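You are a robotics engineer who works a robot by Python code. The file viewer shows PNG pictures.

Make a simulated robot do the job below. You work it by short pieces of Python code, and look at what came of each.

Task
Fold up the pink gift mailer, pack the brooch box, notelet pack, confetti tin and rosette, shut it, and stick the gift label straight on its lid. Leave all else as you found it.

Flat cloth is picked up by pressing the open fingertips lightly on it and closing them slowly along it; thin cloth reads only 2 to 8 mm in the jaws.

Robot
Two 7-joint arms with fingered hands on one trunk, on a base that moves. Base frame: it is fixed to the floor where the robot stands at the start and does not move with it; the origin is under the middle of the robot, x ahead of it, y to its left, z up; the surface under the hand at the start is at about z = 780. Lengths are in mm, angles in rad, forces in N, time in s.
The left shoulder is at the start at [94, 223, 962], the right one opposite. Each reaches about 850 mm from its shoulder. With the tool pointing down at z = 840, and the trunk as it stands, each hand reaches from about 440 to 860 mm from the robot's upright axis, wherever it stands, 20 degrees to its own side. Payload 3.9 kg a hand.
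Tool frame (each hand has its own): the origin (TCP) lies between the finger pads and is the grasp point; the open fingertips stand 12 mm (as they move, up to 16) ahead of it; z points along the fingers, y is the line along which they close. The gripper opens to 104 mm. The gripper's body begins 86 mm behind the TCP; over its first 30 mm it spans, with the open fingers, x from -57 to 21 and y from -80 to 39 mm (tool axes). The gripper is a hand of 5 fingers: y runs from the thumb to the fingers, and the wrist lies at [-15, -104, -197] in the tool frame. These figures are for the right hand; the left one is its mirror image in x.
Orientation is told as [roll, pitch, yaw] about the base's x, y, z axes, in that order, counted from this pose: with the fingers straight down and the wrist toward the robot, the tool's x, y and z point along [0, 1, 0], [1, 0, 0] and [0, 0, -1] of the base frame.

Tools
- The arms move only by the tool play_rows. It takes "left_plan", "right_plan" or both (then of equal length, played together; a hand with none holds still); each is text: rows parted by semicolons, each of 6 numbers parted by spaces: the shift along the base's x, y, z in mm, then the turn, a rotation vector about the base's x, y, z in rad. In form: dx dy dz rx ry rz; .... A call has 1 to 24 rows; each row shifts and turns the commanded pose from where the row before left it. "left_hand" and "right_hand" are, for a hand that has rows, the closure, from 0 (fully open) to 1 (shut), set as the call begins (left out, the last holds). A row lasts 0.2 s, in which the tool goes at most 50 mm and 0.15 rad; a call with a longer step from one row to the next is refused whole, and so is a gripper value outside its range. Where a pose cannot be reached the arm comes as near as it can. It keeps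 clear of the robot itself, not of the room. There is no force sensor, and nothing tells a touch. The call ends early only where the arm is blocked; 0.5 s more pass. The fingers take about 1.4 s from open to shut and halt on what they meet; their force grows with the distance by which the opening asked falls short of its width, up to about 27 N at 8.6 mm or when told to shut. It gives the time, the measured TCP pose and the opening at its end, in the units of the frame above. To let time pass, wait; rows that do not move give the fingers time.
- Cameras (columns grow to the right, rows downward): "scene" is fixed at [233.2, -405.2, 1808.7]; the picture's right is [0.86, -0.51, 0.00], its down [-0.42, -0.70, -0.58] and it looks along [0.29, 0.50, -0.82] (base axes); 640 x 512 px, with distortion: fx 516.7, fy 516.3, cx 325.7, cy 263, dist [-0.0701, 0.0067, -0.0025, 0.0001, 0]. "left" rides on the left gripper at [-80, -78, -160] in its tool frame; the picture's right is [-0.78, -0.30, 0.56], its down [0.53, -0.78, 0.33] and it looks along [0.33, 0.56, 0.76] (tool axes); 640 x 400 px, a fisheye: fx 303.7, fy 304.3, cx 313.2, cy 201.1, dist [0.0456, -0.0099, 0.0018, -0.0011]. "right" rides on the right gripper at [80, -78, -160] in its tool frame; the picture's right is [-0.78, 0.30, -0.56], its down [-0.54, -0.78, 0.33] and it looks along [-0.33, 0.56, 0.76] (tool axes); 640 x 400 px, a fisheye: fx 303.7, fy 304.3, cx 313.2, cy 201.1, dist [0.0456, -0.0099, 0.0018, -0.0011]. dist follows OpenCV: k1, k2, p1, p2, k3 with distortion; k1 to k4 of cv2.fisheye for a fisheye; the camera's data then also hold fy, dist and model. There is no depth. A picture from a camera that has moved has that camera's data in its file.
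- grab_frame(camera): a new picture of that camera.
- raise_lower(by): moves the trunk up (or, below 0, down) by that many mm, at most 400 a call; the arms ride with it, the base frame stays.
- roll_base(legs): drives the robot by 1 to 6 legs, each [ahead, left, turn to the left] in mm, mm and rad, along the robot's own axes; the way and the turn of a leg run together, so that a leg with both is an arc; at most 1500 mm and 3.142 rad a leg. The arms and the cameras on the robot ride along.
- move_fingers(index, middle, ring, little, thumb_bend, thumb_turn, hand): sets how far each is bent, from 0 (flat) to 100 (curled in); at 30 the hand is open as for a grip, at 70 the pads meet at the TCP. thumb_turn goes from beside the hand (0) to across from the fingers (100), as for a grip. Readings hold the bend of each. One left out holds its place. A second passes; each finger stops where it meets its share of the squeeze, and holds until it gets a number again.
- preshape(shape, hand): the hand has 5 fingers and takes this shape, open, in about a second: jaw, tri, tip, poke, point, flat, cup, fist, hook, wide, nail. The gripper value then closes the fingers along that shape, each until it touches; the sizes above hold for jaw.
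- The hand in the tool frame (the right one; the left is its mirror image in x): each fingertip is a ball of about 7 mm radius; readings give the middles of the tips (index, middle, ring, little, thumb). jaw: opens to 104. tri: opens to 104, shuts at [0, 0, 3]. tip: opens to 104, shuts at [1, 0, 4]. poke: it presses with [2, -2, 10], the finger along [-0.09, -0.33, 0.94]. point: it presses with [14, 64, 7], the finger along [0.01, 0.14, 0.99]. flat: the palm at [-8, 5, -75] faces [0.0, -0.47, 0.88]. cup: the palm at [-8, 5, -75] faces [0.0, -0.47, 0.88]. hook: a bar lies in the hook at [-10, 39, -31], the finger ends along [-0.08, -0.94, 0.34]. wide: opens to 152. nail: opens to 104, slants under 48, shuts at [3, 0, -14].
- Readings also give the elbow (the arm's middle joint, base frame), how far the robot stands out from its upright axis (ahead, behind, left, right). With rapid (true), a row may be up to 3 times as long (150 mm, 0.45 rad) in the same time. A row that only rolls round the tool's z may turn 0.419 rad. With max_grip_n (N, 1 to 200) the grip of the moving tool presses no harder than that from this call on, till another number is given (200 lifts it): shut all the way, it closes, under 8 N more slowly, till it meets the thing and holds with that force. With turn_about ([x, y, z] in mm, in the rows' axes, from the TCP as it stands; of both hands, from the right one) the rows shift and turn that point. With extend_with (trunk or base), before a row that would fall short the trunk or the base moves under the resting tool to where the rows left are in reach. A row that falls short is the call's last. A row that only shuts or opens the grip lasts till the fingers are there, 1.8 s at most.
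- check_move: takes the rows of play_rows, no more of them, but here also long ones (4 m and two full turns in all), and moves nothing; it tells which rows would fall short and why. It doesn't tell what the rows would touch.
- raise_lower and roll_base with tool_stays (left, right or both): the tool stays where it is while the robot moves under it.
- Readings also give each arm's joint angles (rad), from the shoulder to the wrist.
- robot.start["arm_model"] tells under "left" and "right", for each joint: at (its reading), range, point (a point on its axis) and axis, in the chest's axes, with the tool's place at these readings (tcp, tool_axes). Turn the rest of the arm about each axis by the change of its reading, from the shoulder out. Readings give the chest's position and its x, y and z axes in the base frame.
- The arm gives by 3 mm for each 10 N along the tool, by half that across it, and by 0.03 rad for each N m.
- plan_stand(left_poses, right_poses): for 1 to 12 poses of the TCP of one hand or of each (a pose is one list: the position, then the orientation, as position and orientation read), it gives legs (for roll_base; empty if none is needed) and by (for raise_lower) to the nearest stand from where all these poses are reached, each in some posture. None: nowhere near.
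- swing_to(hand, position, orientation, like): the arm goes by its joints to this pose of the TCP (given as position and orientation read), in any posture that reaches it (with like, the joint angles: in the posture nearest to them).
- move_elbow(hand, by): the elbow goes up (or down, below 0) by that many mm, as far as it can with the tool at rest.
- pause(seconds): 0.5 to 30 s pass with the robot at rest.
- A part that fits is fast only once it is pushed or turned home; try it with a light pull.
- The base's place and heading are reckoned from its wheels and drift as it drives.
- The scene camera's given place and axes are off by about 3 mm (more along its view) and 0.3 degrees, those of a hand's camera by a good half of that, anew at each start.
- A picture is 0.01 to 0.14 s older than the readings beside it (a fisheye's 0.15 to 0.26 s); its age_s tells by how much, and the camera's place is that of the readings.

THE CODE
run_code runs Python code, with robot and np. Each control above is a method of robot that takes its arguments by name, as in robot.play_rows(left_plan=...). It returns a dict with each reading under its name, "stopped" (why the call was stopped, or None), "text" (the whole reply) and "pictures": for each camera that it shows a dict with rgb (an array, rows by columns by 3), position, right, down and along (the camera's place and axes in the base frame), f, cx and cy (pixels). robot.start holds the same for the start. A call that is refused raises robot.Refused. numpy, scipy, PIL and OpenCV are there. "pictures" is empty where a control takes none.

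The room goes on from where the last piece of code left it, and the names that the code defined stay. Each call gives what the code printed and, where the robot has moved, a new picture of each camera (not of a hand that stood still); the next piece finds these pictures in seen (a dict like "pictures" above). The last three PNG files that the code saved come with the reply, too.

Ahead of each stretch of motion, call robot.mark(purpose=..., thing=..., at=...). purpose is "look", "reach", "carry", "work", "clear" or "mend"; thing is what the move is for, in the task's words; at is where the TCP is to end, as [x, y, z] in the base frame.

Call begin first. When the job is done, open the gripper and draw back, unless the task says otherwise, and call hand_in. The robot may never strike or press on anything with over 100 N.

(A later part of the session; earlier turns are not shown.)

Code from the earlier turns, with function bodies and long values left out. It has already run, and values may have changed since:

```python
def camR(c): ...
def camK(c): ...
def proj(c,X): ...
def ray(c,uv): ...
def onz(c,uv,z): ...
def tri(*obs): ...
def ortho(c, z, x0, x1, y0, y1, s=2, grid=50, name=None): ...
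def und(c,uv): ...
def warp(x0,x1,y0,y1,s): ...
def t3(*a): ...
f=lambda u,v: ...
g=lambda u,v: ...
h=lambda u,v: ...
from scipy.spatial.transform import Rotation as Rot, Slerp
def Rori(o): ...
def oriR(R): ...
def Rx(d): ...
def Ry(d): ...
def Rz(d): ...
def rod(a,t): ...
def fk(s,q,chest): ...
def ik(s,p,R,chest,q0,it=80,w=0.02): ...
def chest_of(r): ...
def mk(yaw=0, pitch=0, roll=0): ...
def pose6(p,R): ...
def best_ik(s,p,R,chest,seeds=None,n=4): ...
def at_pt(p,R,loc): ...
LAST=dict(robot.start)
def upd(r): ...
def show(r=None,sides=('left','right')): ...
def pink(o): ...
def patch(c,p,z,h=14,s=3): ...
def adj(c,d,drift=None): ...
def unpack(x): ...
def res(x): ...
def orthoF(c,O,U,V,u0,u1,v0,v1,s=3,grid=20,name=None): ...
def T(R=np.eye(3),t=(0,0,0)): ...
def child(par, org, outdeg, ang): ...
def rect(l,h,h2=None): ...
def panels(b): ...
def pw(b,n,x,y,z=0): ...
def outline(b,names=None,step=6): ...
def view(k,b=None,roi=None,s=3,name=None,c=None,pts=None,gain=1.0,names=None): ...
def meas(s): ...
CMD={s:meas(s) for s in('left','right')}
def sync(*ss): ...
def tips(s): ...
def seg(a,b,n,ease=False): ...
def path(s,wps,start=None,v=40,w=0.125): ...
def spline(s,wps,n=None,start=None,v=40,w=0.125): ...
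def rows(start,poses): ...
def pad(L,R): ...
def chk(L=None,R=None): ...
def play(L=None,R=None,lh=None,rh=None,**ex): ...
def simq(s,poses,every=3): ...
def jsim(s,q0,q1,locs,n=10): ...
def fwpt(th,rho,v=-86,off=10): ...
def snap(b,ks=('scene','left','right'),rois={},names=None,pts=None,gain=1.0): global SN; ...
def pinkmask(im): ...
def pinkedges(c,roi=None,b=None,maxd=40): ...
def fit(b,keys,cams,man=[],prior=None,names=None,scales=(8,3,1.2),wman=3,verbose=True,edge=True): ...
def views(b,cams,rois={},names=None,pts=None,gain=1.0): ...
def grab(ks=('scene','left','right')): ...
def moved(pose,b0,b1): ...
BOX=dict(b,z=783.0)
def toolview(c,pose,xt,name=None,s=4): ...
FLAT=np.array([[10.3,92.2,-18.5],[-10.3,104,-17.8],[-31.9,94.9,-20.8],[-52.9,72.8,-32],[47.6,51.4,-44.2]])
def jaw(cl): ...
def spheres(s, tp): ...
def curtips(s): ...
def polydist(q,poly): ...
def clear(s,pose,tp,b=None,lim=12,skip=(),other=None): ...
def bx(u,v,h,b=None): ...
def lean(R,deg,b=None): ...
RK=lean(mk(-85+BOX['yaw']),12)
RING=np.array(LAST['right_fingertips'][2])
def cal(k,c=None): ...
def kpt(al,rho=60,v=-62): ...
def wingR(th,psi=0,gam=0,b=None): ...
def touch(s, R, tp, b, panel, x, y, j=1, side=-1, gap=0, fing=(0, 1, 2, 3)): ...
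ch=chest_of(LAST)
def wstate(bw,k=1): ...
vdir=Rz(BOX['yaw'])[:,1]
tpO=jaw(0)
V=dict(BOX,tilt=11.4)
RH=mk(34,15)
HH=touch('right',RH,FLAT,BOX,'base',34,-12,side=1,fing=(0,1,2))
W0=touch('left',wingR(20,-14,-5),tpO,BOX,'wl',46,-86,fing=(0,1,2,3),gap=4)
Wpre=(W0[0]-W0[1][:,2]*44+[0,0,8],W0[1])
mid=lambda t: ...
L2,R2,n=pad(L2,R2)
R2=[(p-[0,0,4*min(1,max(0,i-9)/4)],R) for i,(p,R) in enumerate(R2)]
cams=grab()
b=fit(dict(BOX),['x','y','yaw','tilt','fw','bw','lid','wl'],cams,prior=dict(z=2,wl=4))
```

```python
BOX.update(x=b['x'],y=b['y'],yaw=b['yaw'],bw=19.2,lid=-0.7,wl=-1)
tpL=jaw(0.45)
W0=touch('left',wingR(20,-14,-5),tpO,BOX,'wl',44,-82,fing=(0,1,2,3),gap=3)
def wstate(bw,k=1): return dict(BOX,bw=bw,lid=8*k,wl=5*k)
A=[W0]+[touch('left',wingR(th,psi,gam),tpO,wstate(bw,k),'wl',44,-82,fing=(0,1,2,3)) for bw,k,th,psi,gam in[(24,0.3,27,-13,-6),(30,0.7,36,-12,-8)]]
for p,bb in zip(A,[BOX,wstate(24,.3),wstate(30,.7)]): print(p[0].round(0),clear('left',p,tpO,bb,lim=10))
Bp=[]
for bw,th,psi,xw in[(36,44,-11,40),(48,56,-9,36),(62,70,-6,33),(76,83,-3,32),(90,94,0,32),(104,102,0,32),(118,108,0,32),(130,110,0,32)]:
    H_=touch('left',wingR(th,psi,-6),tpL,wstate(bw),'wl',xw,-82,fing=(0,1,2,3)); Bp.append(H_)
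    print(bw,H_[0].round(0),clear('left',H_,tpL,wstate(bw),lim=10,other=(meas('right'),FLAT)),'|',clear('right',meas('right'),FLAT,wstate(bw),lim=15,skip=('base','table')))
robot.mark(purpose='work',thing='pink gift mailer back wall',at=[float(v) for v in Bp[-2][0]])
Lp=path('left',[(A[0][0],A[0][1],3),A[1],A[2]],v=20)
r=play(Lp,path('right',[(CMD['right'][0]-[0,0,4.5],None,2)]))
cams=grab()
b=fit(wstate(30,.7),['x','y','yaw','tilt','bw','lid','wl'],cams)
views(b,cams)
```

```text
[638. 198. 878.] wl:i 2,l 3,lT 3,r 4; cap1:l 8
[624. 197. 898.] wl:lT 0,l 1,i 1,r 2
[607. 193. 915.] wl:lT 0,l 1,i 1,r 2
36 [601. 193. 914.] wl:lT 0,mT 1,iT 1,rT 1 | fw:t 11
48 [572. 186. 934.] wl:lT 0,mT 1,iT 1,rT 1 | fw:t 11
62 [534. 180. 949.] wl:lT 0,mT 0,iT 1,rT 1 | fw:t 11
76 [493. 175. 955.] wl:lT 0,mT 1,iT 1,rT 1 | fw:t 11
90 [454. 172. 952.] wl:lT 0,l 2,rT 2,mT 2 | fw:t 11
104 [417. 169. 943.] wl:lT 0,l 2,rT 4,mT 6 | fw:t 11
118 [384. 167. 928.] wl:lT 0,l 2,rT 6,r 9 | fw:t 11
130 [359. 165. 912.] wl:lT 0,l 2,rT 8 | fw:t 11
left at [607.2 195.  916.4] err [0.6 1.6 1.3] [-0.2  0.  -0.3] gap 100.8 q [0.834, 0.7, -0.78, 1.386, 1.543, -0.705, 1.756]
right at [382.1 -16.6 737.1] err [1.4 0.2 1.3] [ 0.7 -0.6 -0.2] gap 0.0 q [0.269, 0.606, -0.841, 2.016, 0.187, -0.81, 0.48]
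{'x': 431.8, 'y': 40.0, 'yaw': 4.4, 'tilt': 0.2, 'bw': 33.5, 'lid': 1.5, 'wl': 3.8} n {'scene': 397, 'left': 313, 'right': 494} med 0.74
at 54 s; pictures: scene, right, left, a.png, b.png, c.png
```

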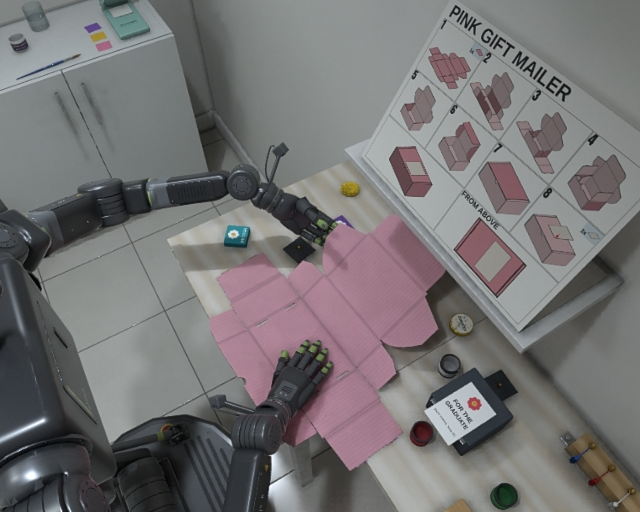

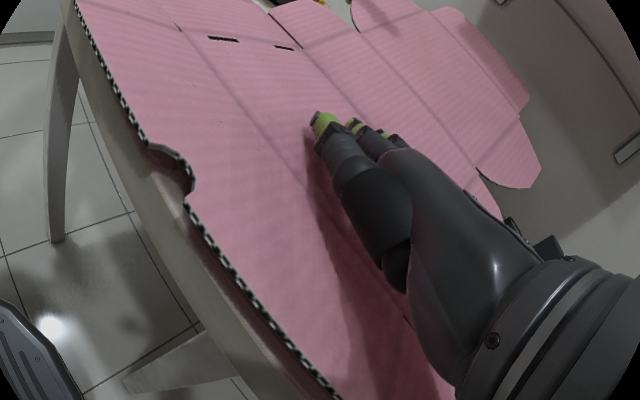

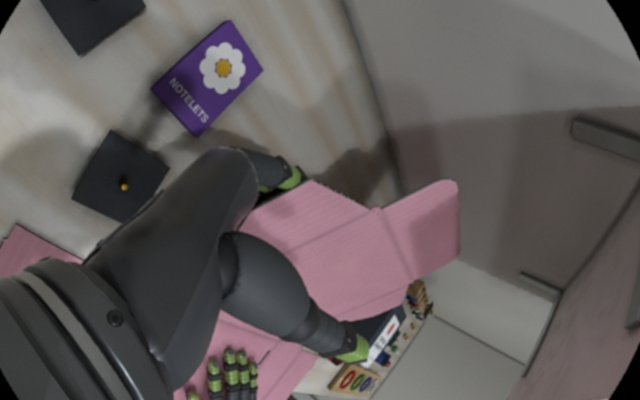

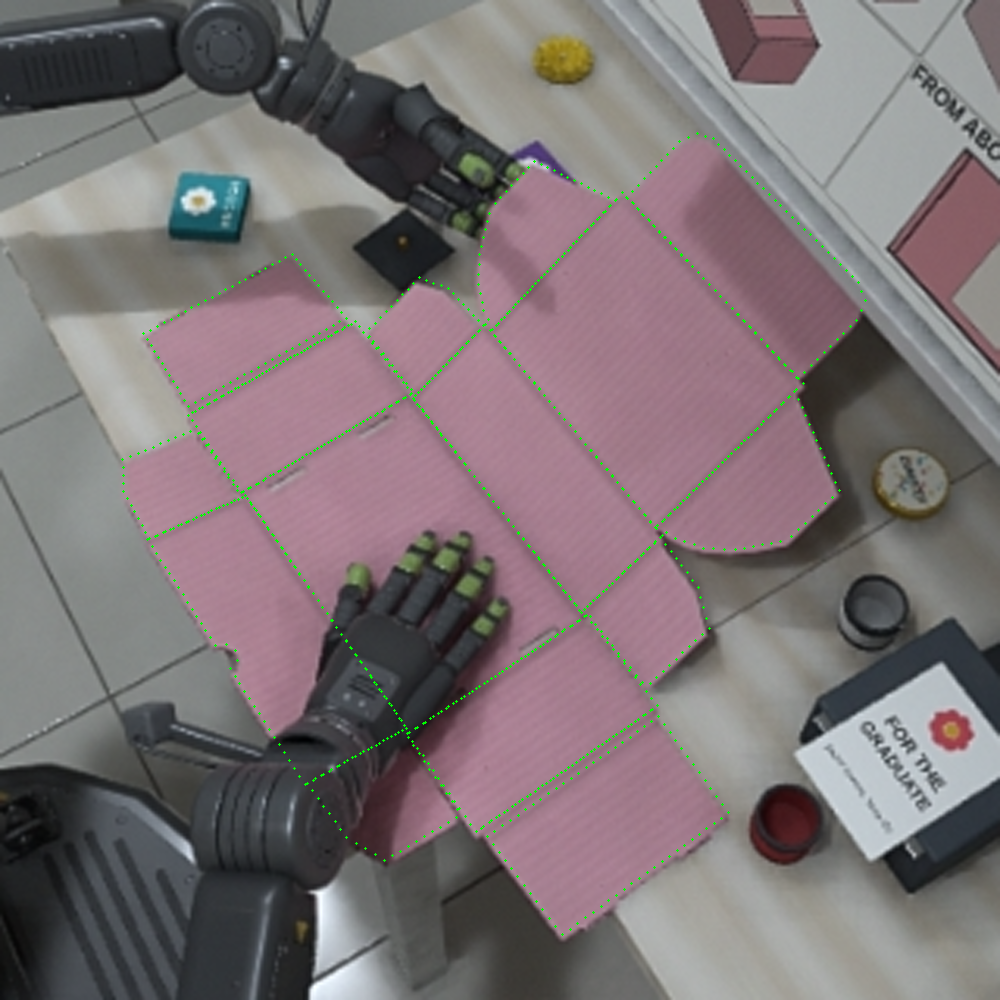

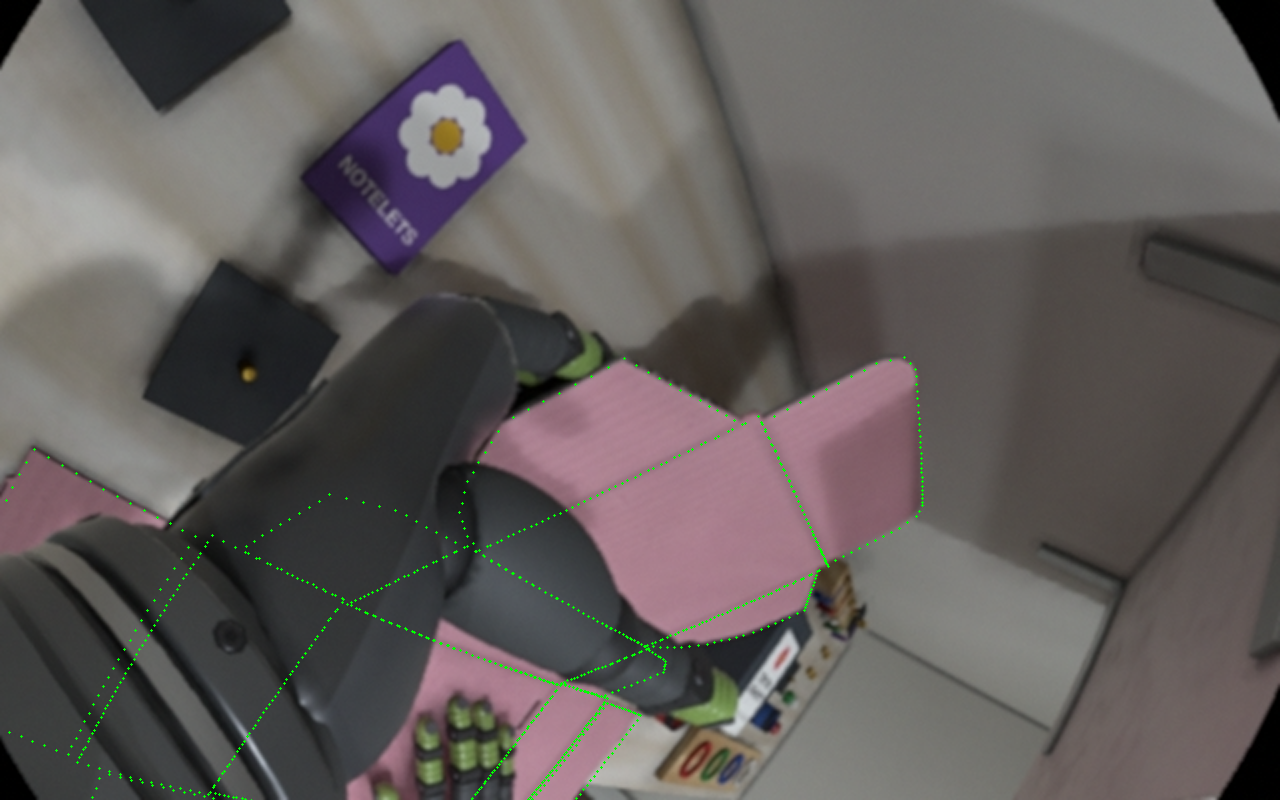

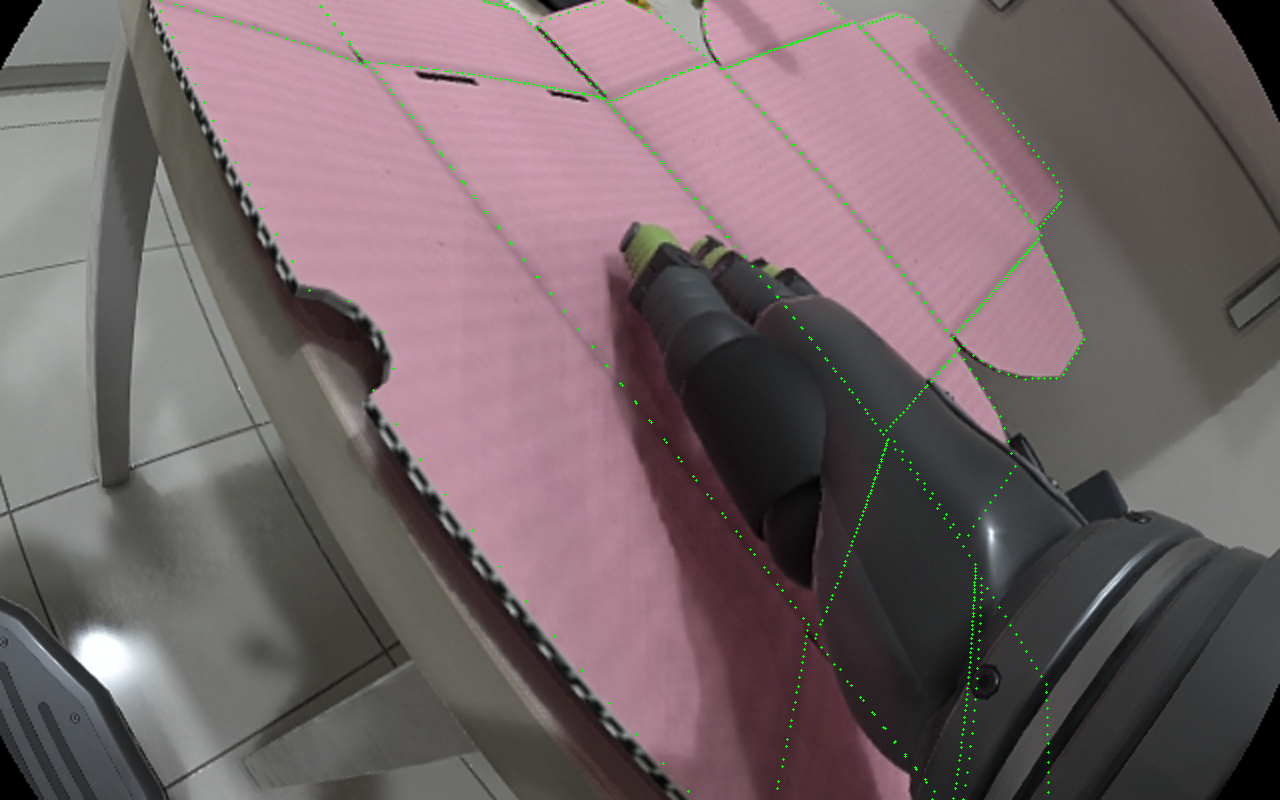

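```python
print(LAST['right_fingertips'],tips('right').round(1))
BOX.update(x=b['x'],y=b['y'],yaw=b['yaw'])
def wstate(bw,k=1): return dict(BOX,bw=bw,lid=4*k,wl=7*k)
Bp=[touch('left',wingR(th,psi,-6),tpL,wstate(bw),'wl',xw,-82,fing=(0,1,2,3)) for bw,th,psi,xw in[(42,48,-11,40),(52,58,-9,37),(64,70,-6,35),(77,83,-3,34),(90,94,0,34)]]
r=play(path('left',Bp,v=20,w=0.11),path('right',[(CMD['right'][0]-[0,0,3],None,2)]),lh=0.45)
cams=grab()
b=fit(wstate(90),['x','y','yaw','tilt','bw','lid','wl'],cams)
views(b,cams)
```

```text
[[11.9, 97.8, -25.8], [-9.9, 108.3, -21.5], [-31.9, 97.3, -24.3], [-54.7, 77.1, -37.3], [40.1, 55.4, -47.3]] [[448.   41.5 788.7]
 [469.4  29.6 787.3]
 [472.2   5.  786.9]
 [465.8 -26.7 793.8]
 [393.5  38.9 797.9]]
left at [458.  175.4 953.6] err [1.4 0.6 1.9] [ 0.3  0.1 -0.1] gap 57.7 q [0.141, 0.651, -0.278, 1.901, 1.852, -0.351, 0.363]
right at [381.8 -15.1 739.1] err [1.1 1.7 6.3] [ 1.2 -1.4  0.1] gap 0.0 q [0.262, 0.607, -0.84, 2.016, 0.178, -0.792, 0.48]
{'x': 428.5, 'y': 38.8, 'yaw': 5.0, 'tilt': 0.8, 'bw': 84.3, 'lid': 11.5, 'wl': 7.7} n {'scene': 349, 'left': 351, 'right': 432} med 0.72
at 57 s; pictures: scene, left, a.png, b.png, c.png
```

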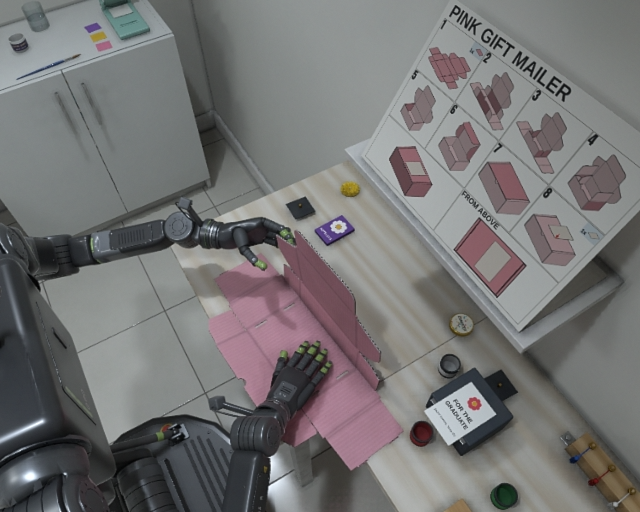

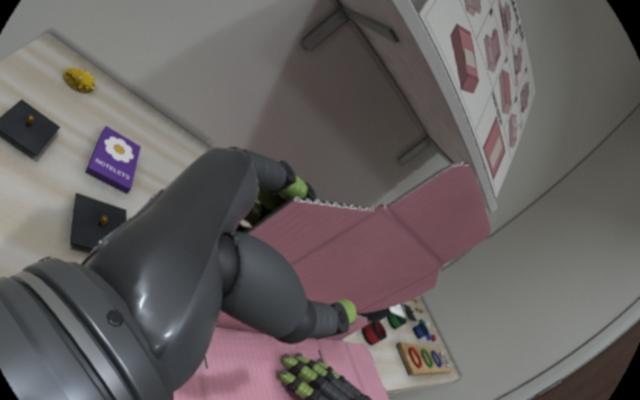

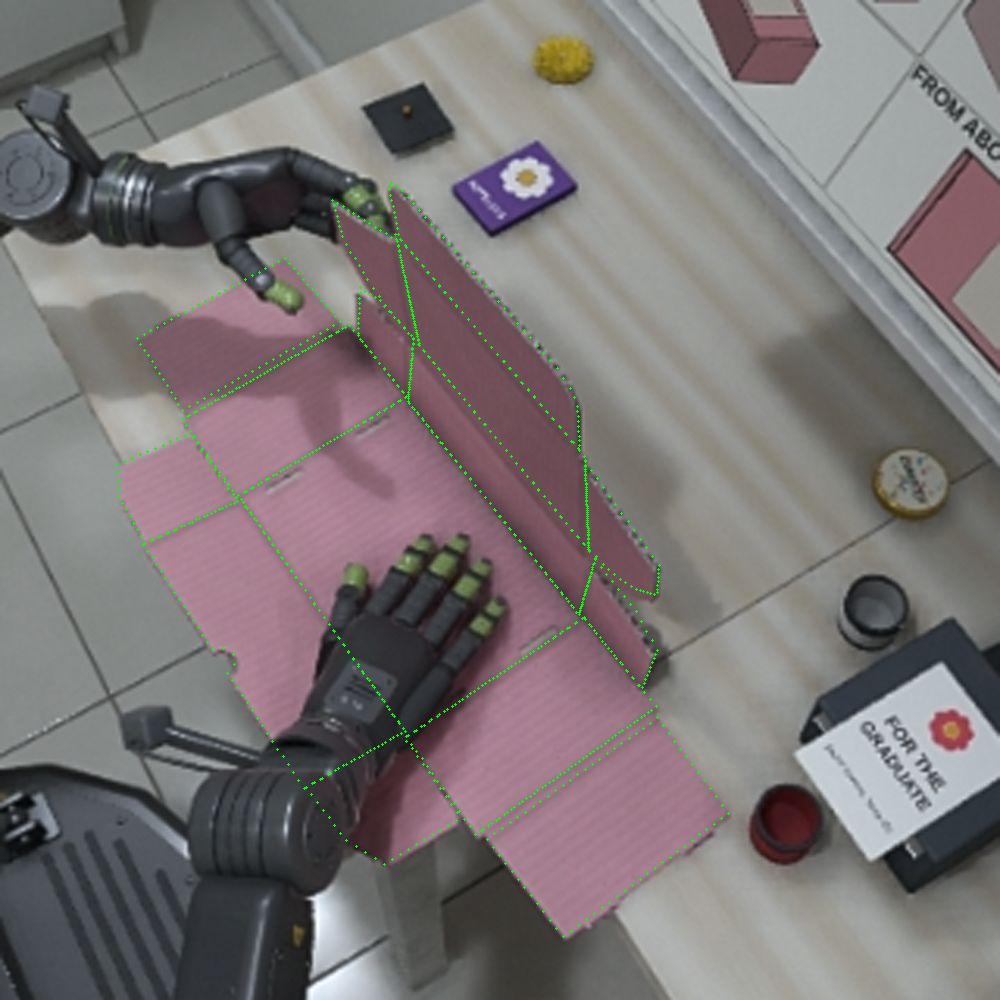

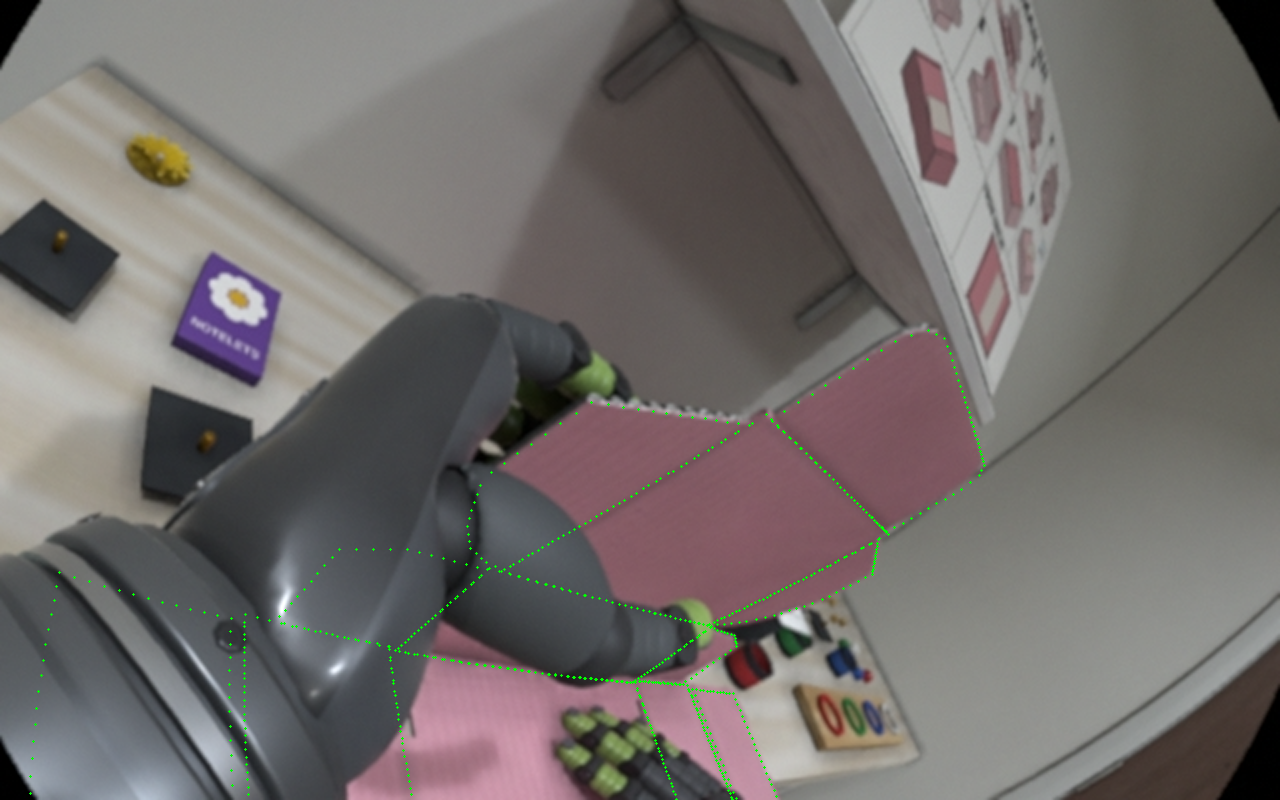

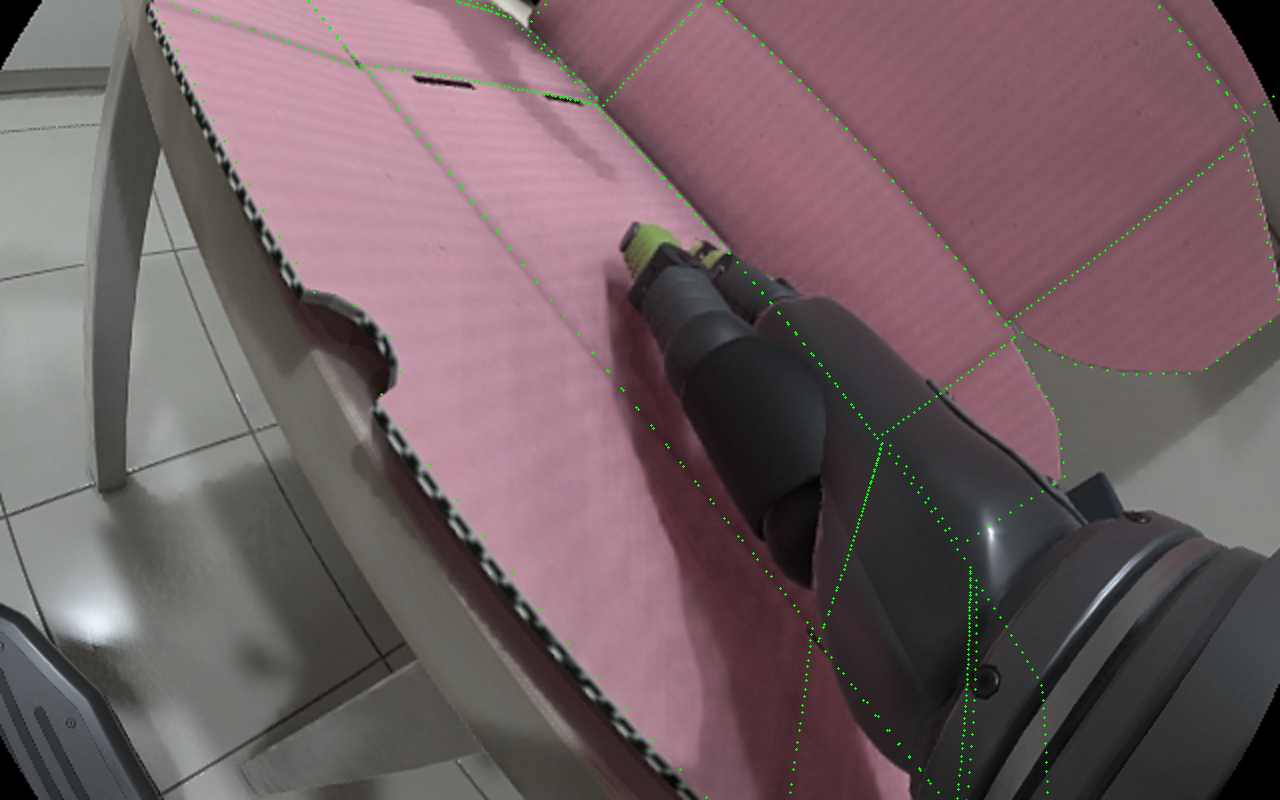

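```python
print(LAST['left_fingertips'],LAST['right_fingertips'])
b0=dict(b)
for i in range(2):
    r=upd(robot.pause(seconds=4))
    cams=grab(); b=fit(b,['x','y','yaw','tilt','bw','lid','wl'],cams,scales=(3,1.2))
    print(r['clock'],r['left_position'],r['right_position'],r['left_fingertips'])
```

```text
[[-6.3, 35.4, 3.8], [10.8, 36.3, 4.1], [26.3, 36.3, 0.4], [42.4, 37.4, -11.7], [0.8, -35.3, 3.0]] [[12.0, 95.7, -24.4], [-11.3, 105.2, -18.6], [-33.5, 97.2, -22.9], [-54.7, 77.1, -37.3], [40.1, 55.4, -47.3]]
{'x': 429.0, 'y': 39.0, 'yaw': 5.0, 'tilt': 0.5, 'bw': 84.7, 'lid': 10.9, 'wl': 6.6} n {'scene': 348, 'left': 348, 'right': 455} med 0.64
61.2 [458.2, 175.4, 953.3] [381.9, -15.0, 738.7] [[-6.3, 35.4, 3.8], [12.6, 34.8, 2.6], [26.3, 36.3, 0.4], [42.4, 37.4, -11.7], [0.8, -35.3, 3.0]]
{'x': 428.7, 'y': 39.0, 'yaw': 5.1, 'tilt': 0.6, 'bw': 85.0, 'lid': 10.4, 'wl': 6.0} n {'scene': 350, 'left': 350, 'right': 466} med 0.67
65.2 [458.1, 175.3, 953.5] [381.7, -15.1, 738.9] [[-5.8, 35.9, 3.8], [11.4, 37.1, 4.0], [26.3, 36.3, 0.4], [42.4, 37.4, -11.7], [0.8, -35.3, 3.0]]
at 65 s; pictures: scene, right
```

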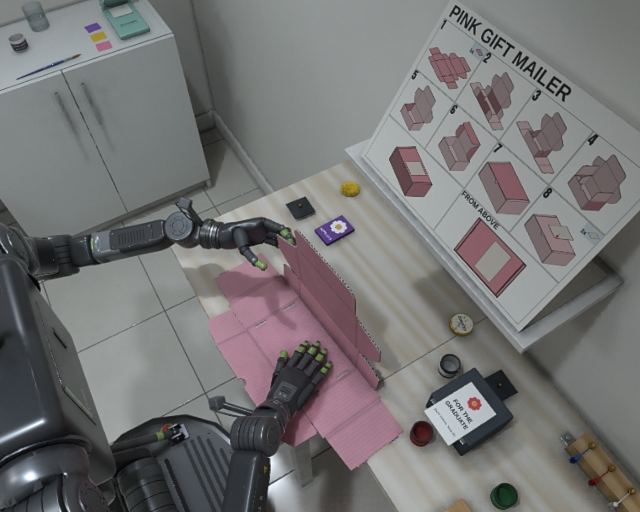

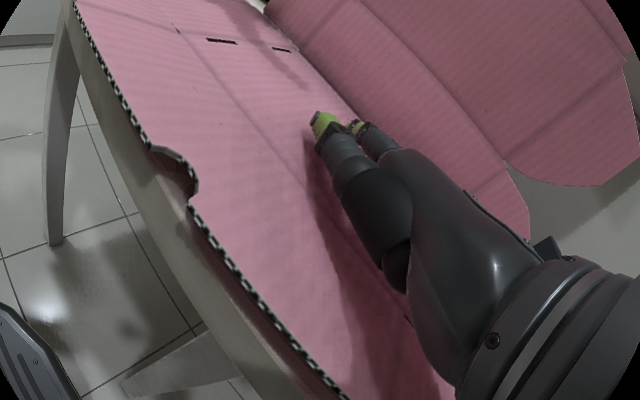

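```python
BOX.update(x=b['x'],y=b['y'],yaw=b['yaw'])
def wstate(bw,k=1): return dict(BOX,bw=bw,lid=12*k,wl=7*k)
Bp=[]
for bw,th,xw,yw in[(96,103,34,-80),(108,111,34,-78),(120,117,34,-77),(130,120,34,-76),(136,121,34,-76)]:
    H_=touch('left',wingR(th,0,-6),tpL,wstate(bw),'wl',xw,yw,fing=(0,1,2,3)); Bp.append(H_)
    print(bw,H_[0].round(0),clear('left',H_,tpL,wstate(bw),lim=14,other=(meas('right'),FLAT)),'|',clear('right',meas('right'),FLAT,wstate(bw),lim=25,skip=('base','table','fw')))
Lp=path('left',Bp,v=20,w=0.11); simq('left',Lp,2); chk(Lp)
```

```text
96 [426. 172. 942.] wl:lT 0,rT 2,l 2,mT 2 | efr:base 22,t 22,collar 24
108 [397. 170. 927.] wl:lT 0,l 2,rT 3,mT 4 | bw:rT 24; efr:base 22,t 22,collar 24
120 [371. 168. 910.] wl:lT 0,l 2,rT 4,mT 7 | bw:rT 20,r 21,mT 22,m 23; efr:base 22,t 22,collar 24
130 [352. 167. 894.] wl:lT 0,l 2,rT 6,r 9; table:wrist 8 | bw:r 15,rT 16,m 18,mT 18; efr:base 22,t 22,collar 24; lid:r 21,l 23,m 24
136 [342. 166. 885.] wl:lT 0,l 2,rT 7,r 10; table:wrist 10 | bw:r 11,m 13,rT 14,l 14; efr:base 22,t 22,collar 24; lid:r 14,l 15,m 16,palm 19; wr:palm 19,l 21,collar 24; tuck:wrist 16
1 [-0.01  0.46 -0.11  1.91  1.98 -0.49 -0.03] 0.0 0.0 elb [ -1. 411. 856.] wr [292. 346. 899.]
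3 [-0.1   0.31  0.    1.89  2.08 -0.66 -0.33] 0.0 0.0 elb [-31. 367. 840.] wr [270. 345. 869.]
5 [-0.16  0.21  0.07  1.86  2.15 -0.81 -0.55] 0.0 0.0 elb [-52. 338. 835.] wr [251. 343. 840.]
7 [-0.2   0.16  0.1   1.83  2.19 -0.9  -0.67] 0.0 0.0 elb [-66. 323. 834.] wr [236. 342. 819.]
8 [-0.23  0.14  0.11  1.81  2.21 -0.94 -0.73] 0.0 0.0 elb [-74. 317. 835.] wr [227. 342. 808.]
every row is in reach
left fingertips at the last pose, as now bent (base frame): [[371.0, 169.0, 910.0], [380.0, 170.0, 894.0], [387.0, 175.0, 881.0], [394.0, 187.0, 869.0], [313.0, 158.0, 868.0]]
at 65 s; pictures: scene
```

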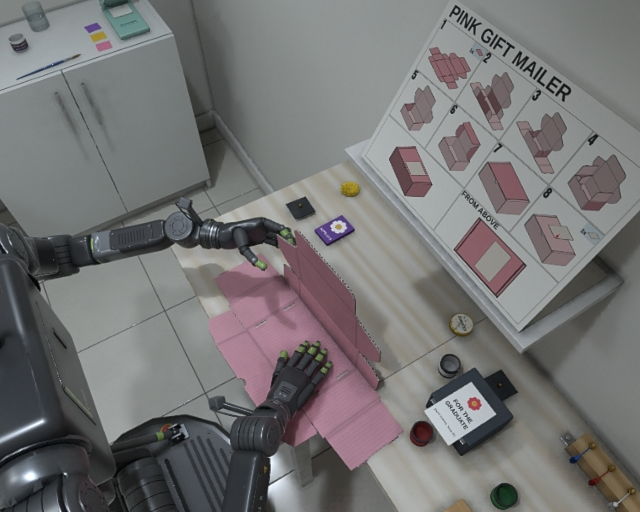

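```python
Bp=[]
for bw,th,psi,xw,yw in[(96,103,2,34,-80),(108,111,4,34,-79),(120,117,6,34,-78),(130,121,8,34,-78)]:
    H_=touch('left',wingR(th,psi,-6),tpL,wstate(bw),'wl',xw,yw,fing=(0,1,2)); Bp.append(H_)
    print(bw,H_[0].round(0),clear('left',H_,tpL,wstate(bw),lim=24,other=(meas('right'),FLAT)))
r=play(path('left',Bp,v=20,w=0.11))
cams=grab(); b=fit(wstate(130),['x','y','yaw','tilt','bw','lid','wl'],cams)
views(b,cams)
for i in range(3):
    r=upd(robot.pause(seconds=8)); cams=grab(); b=fit(b,['x','y','yaw','tilt','bw','lid','wl'],cams,scales=(3,1.2))
```

```text
96 [424. 171. 941.] wl:lT -2,rT 0,mT 0,l 0
108 [394. 168. 927.] wl:lT -2,l 0,rT 0,mT 1
120 [367. 166. 908.] wl:lT -4,l -1,rT 0,mT 3
130 [347. 164. 890.] wl:lT -5,l -2,rT 0,r 4
left at [347.3 164.9 892.2] err [0.2 1.  2.6] [ 0.2 -0.1 -0.1] gap 58.1 q [-0.267, 0.213, 0.072, 1.932, 2.131, -0.775, -0.714]
right at [381.8 -15.2 739.1] err [1.1 1.6 6.3] [ 1.1 -1.3 -0. ] gap 96.0 q [0.265, 0.606, -0.84, 2.014, 0.18, -0.794, 0.478]
{'x': 430.3, 'y': 39.4, 'yaw': 5.1, 'tilt': 0.1, 'bw': 132.7, 'lid': 5.4, 'wl': 6.5} n {'scene': 295, 'left': 398, 'right': 338} med 0.81
{'x': 430.2, 'y': 39.0, 'yaw': 5.1, 'tilt': 0.1, 'bw': 133.5, 'lid': 4.0, 'wl': 6.6} n {'scene': 296, 'left': 386, 'right': 363} med 0.78
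{'x': 429.8, 'y': 39.2, 'yaw': 5.1, 'tilt': 0.2, 'bw': 133.9, 'lid': 3.3, 'wl': 6.3} n {'scene': 299, 'left': 378, 'right': 393} med 0.74
{'x': 429.6, 'y': 38.8, 'yaw': 5.1, 'tilt': 0.3, 'bw': 133.7, 'lid': 3.8, 'wl': 6.6} n {'scene': 297, 'left': 378, 'right': 441} med 0.67
at 91 s; pictures: scene, left, a.png, b.png, c.png
```

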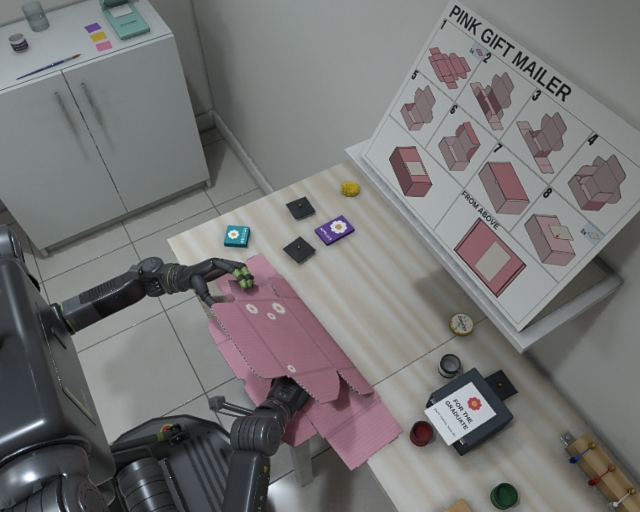

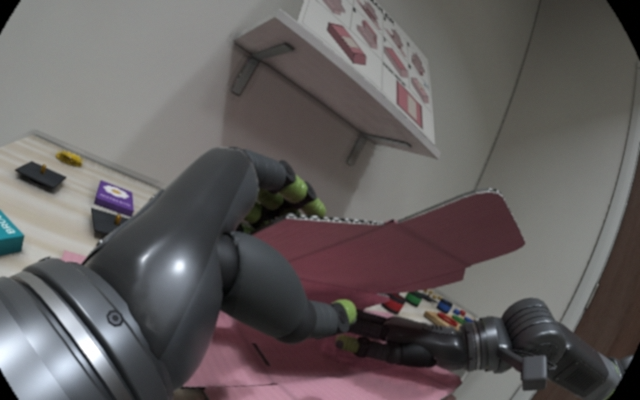

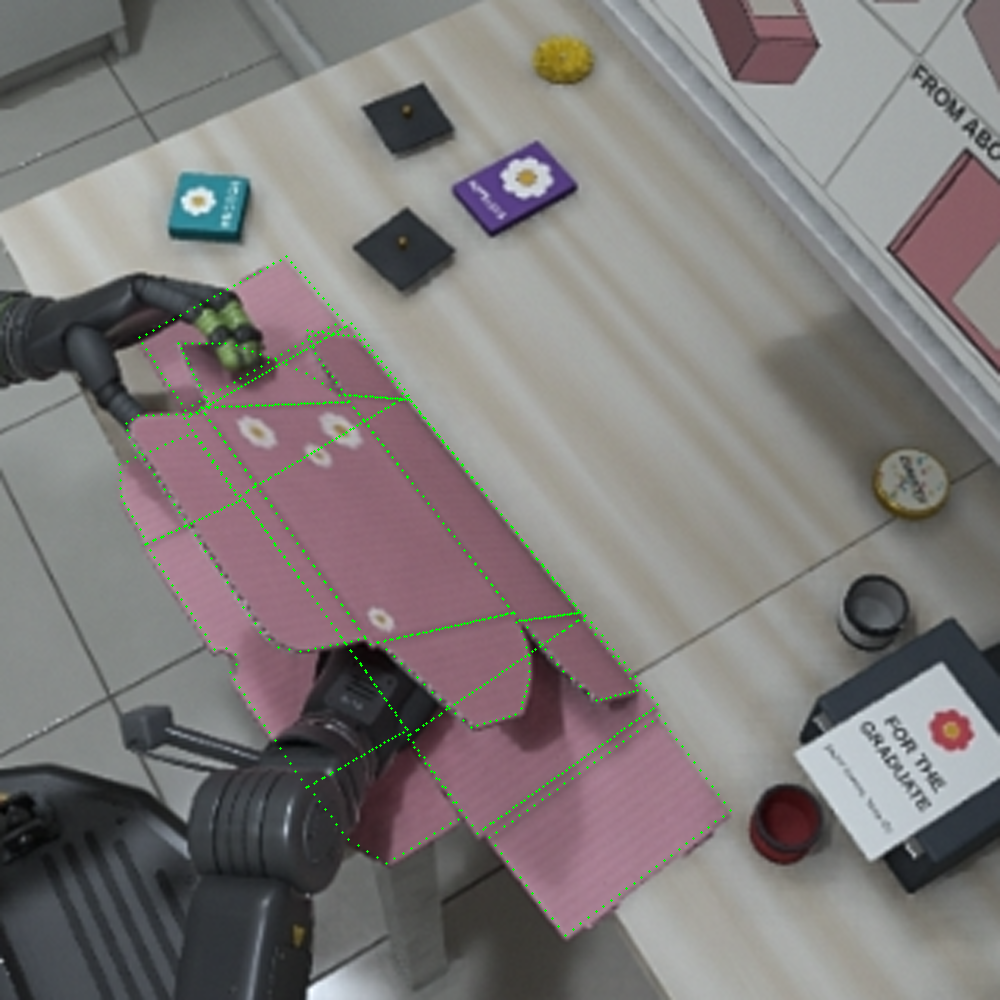

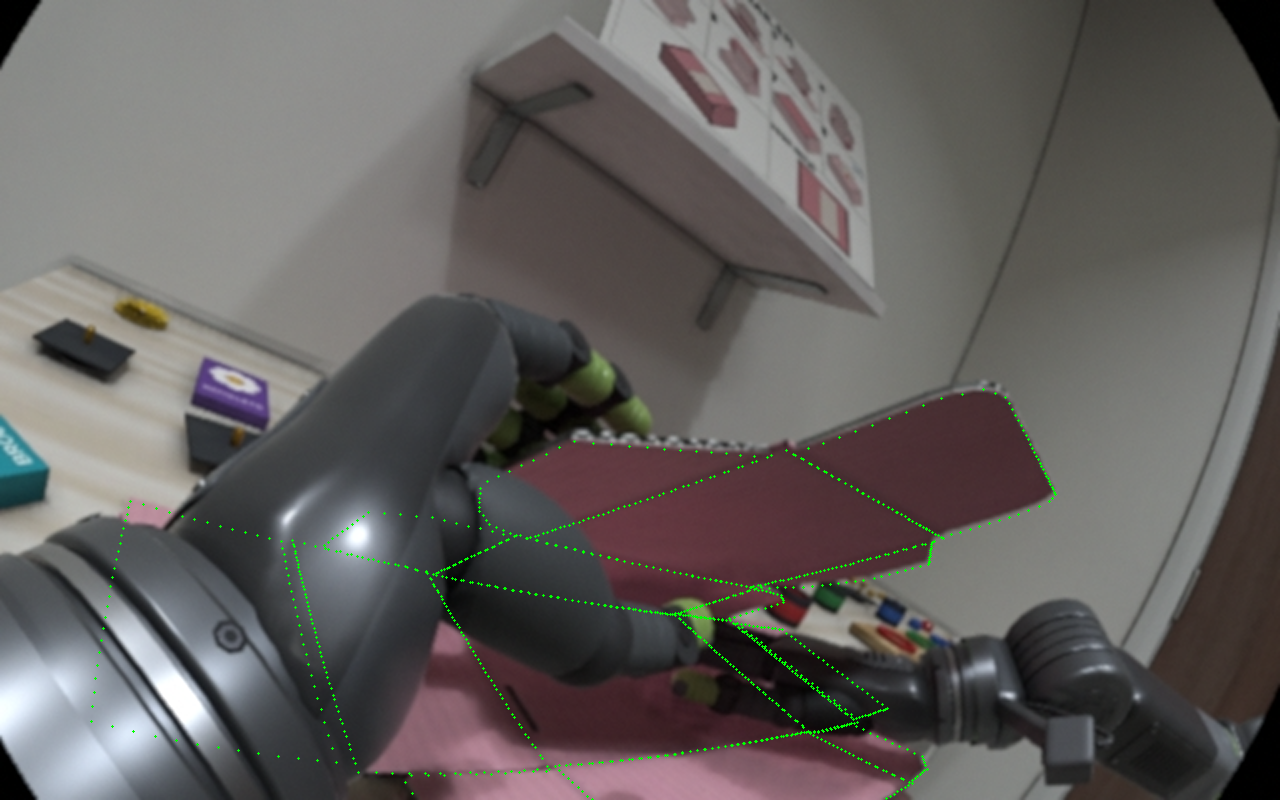

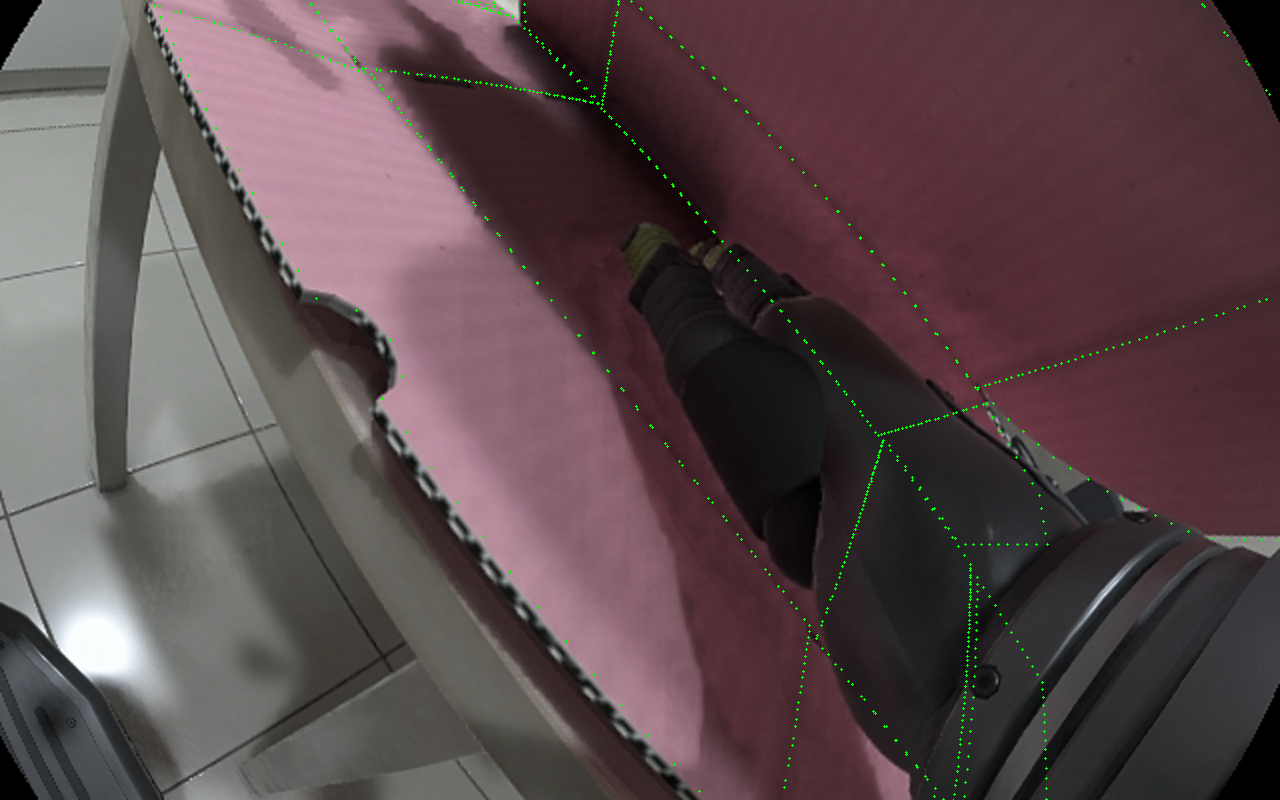

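```python
BOX.update(x=b['x'],y=b['y'],yaw=b['yaw'])
Bp=[touch('left',wingR(th,psi,-6),tpL,dict(BOX,bw=bw,lid=2,wl=2),'wl',36,-80,fing=(0,1,2)) for bw,th,psi in[(120,114,6),(104,104,3),(88,92,0),(72,80,-3)]]
robot.mark(purpose='clear',thing='pink gift mailer back wall',at=[float(v) for v in Bp[-1][0]])
r=play(path('left',Bp,v=25,w=0.13))
cams=grab(); b=fit(dict(BOX,bw=78,lid=2,wl=2),['x','y','yaw','tilt','bw','lid','wl'],cams,scales=(12,4,1.2))
views(b,cams); print(clear('left',meas('left'),curtips('left'),b,lim=30))
```

```text
left at [512.5 181.5 950. ] err [0.8 0.3 1.8] [-0.   0.  -0.4] gap 58.1 q [0.466, 0.827, -0.634, 1.756, 1.874, -0.218, 0.752]
right at [381.6 -15.1 739.2] err [0.9 1.7 6.4] [ 1.2 -1.5 -0.1] gap 96.0 q [0.26, 0.607, -0.838, 2.019, 0.176, -0.792, 0.482]
{'x': 428.1, 'y': 38.5, 'yaw': 5.2, 'tilt': 0.8, 'bw': 72.2, 'lid': 2.5, 'wl': 1.1} n {'scene': 380, 'left': 312, 'right': 438} med 0.68
lid:mT 29,iT 30; wl:iT 1,mT 3,i 3,rT 6
at 94 s; pictures: scene, left, a.png, b.png, c.png
```

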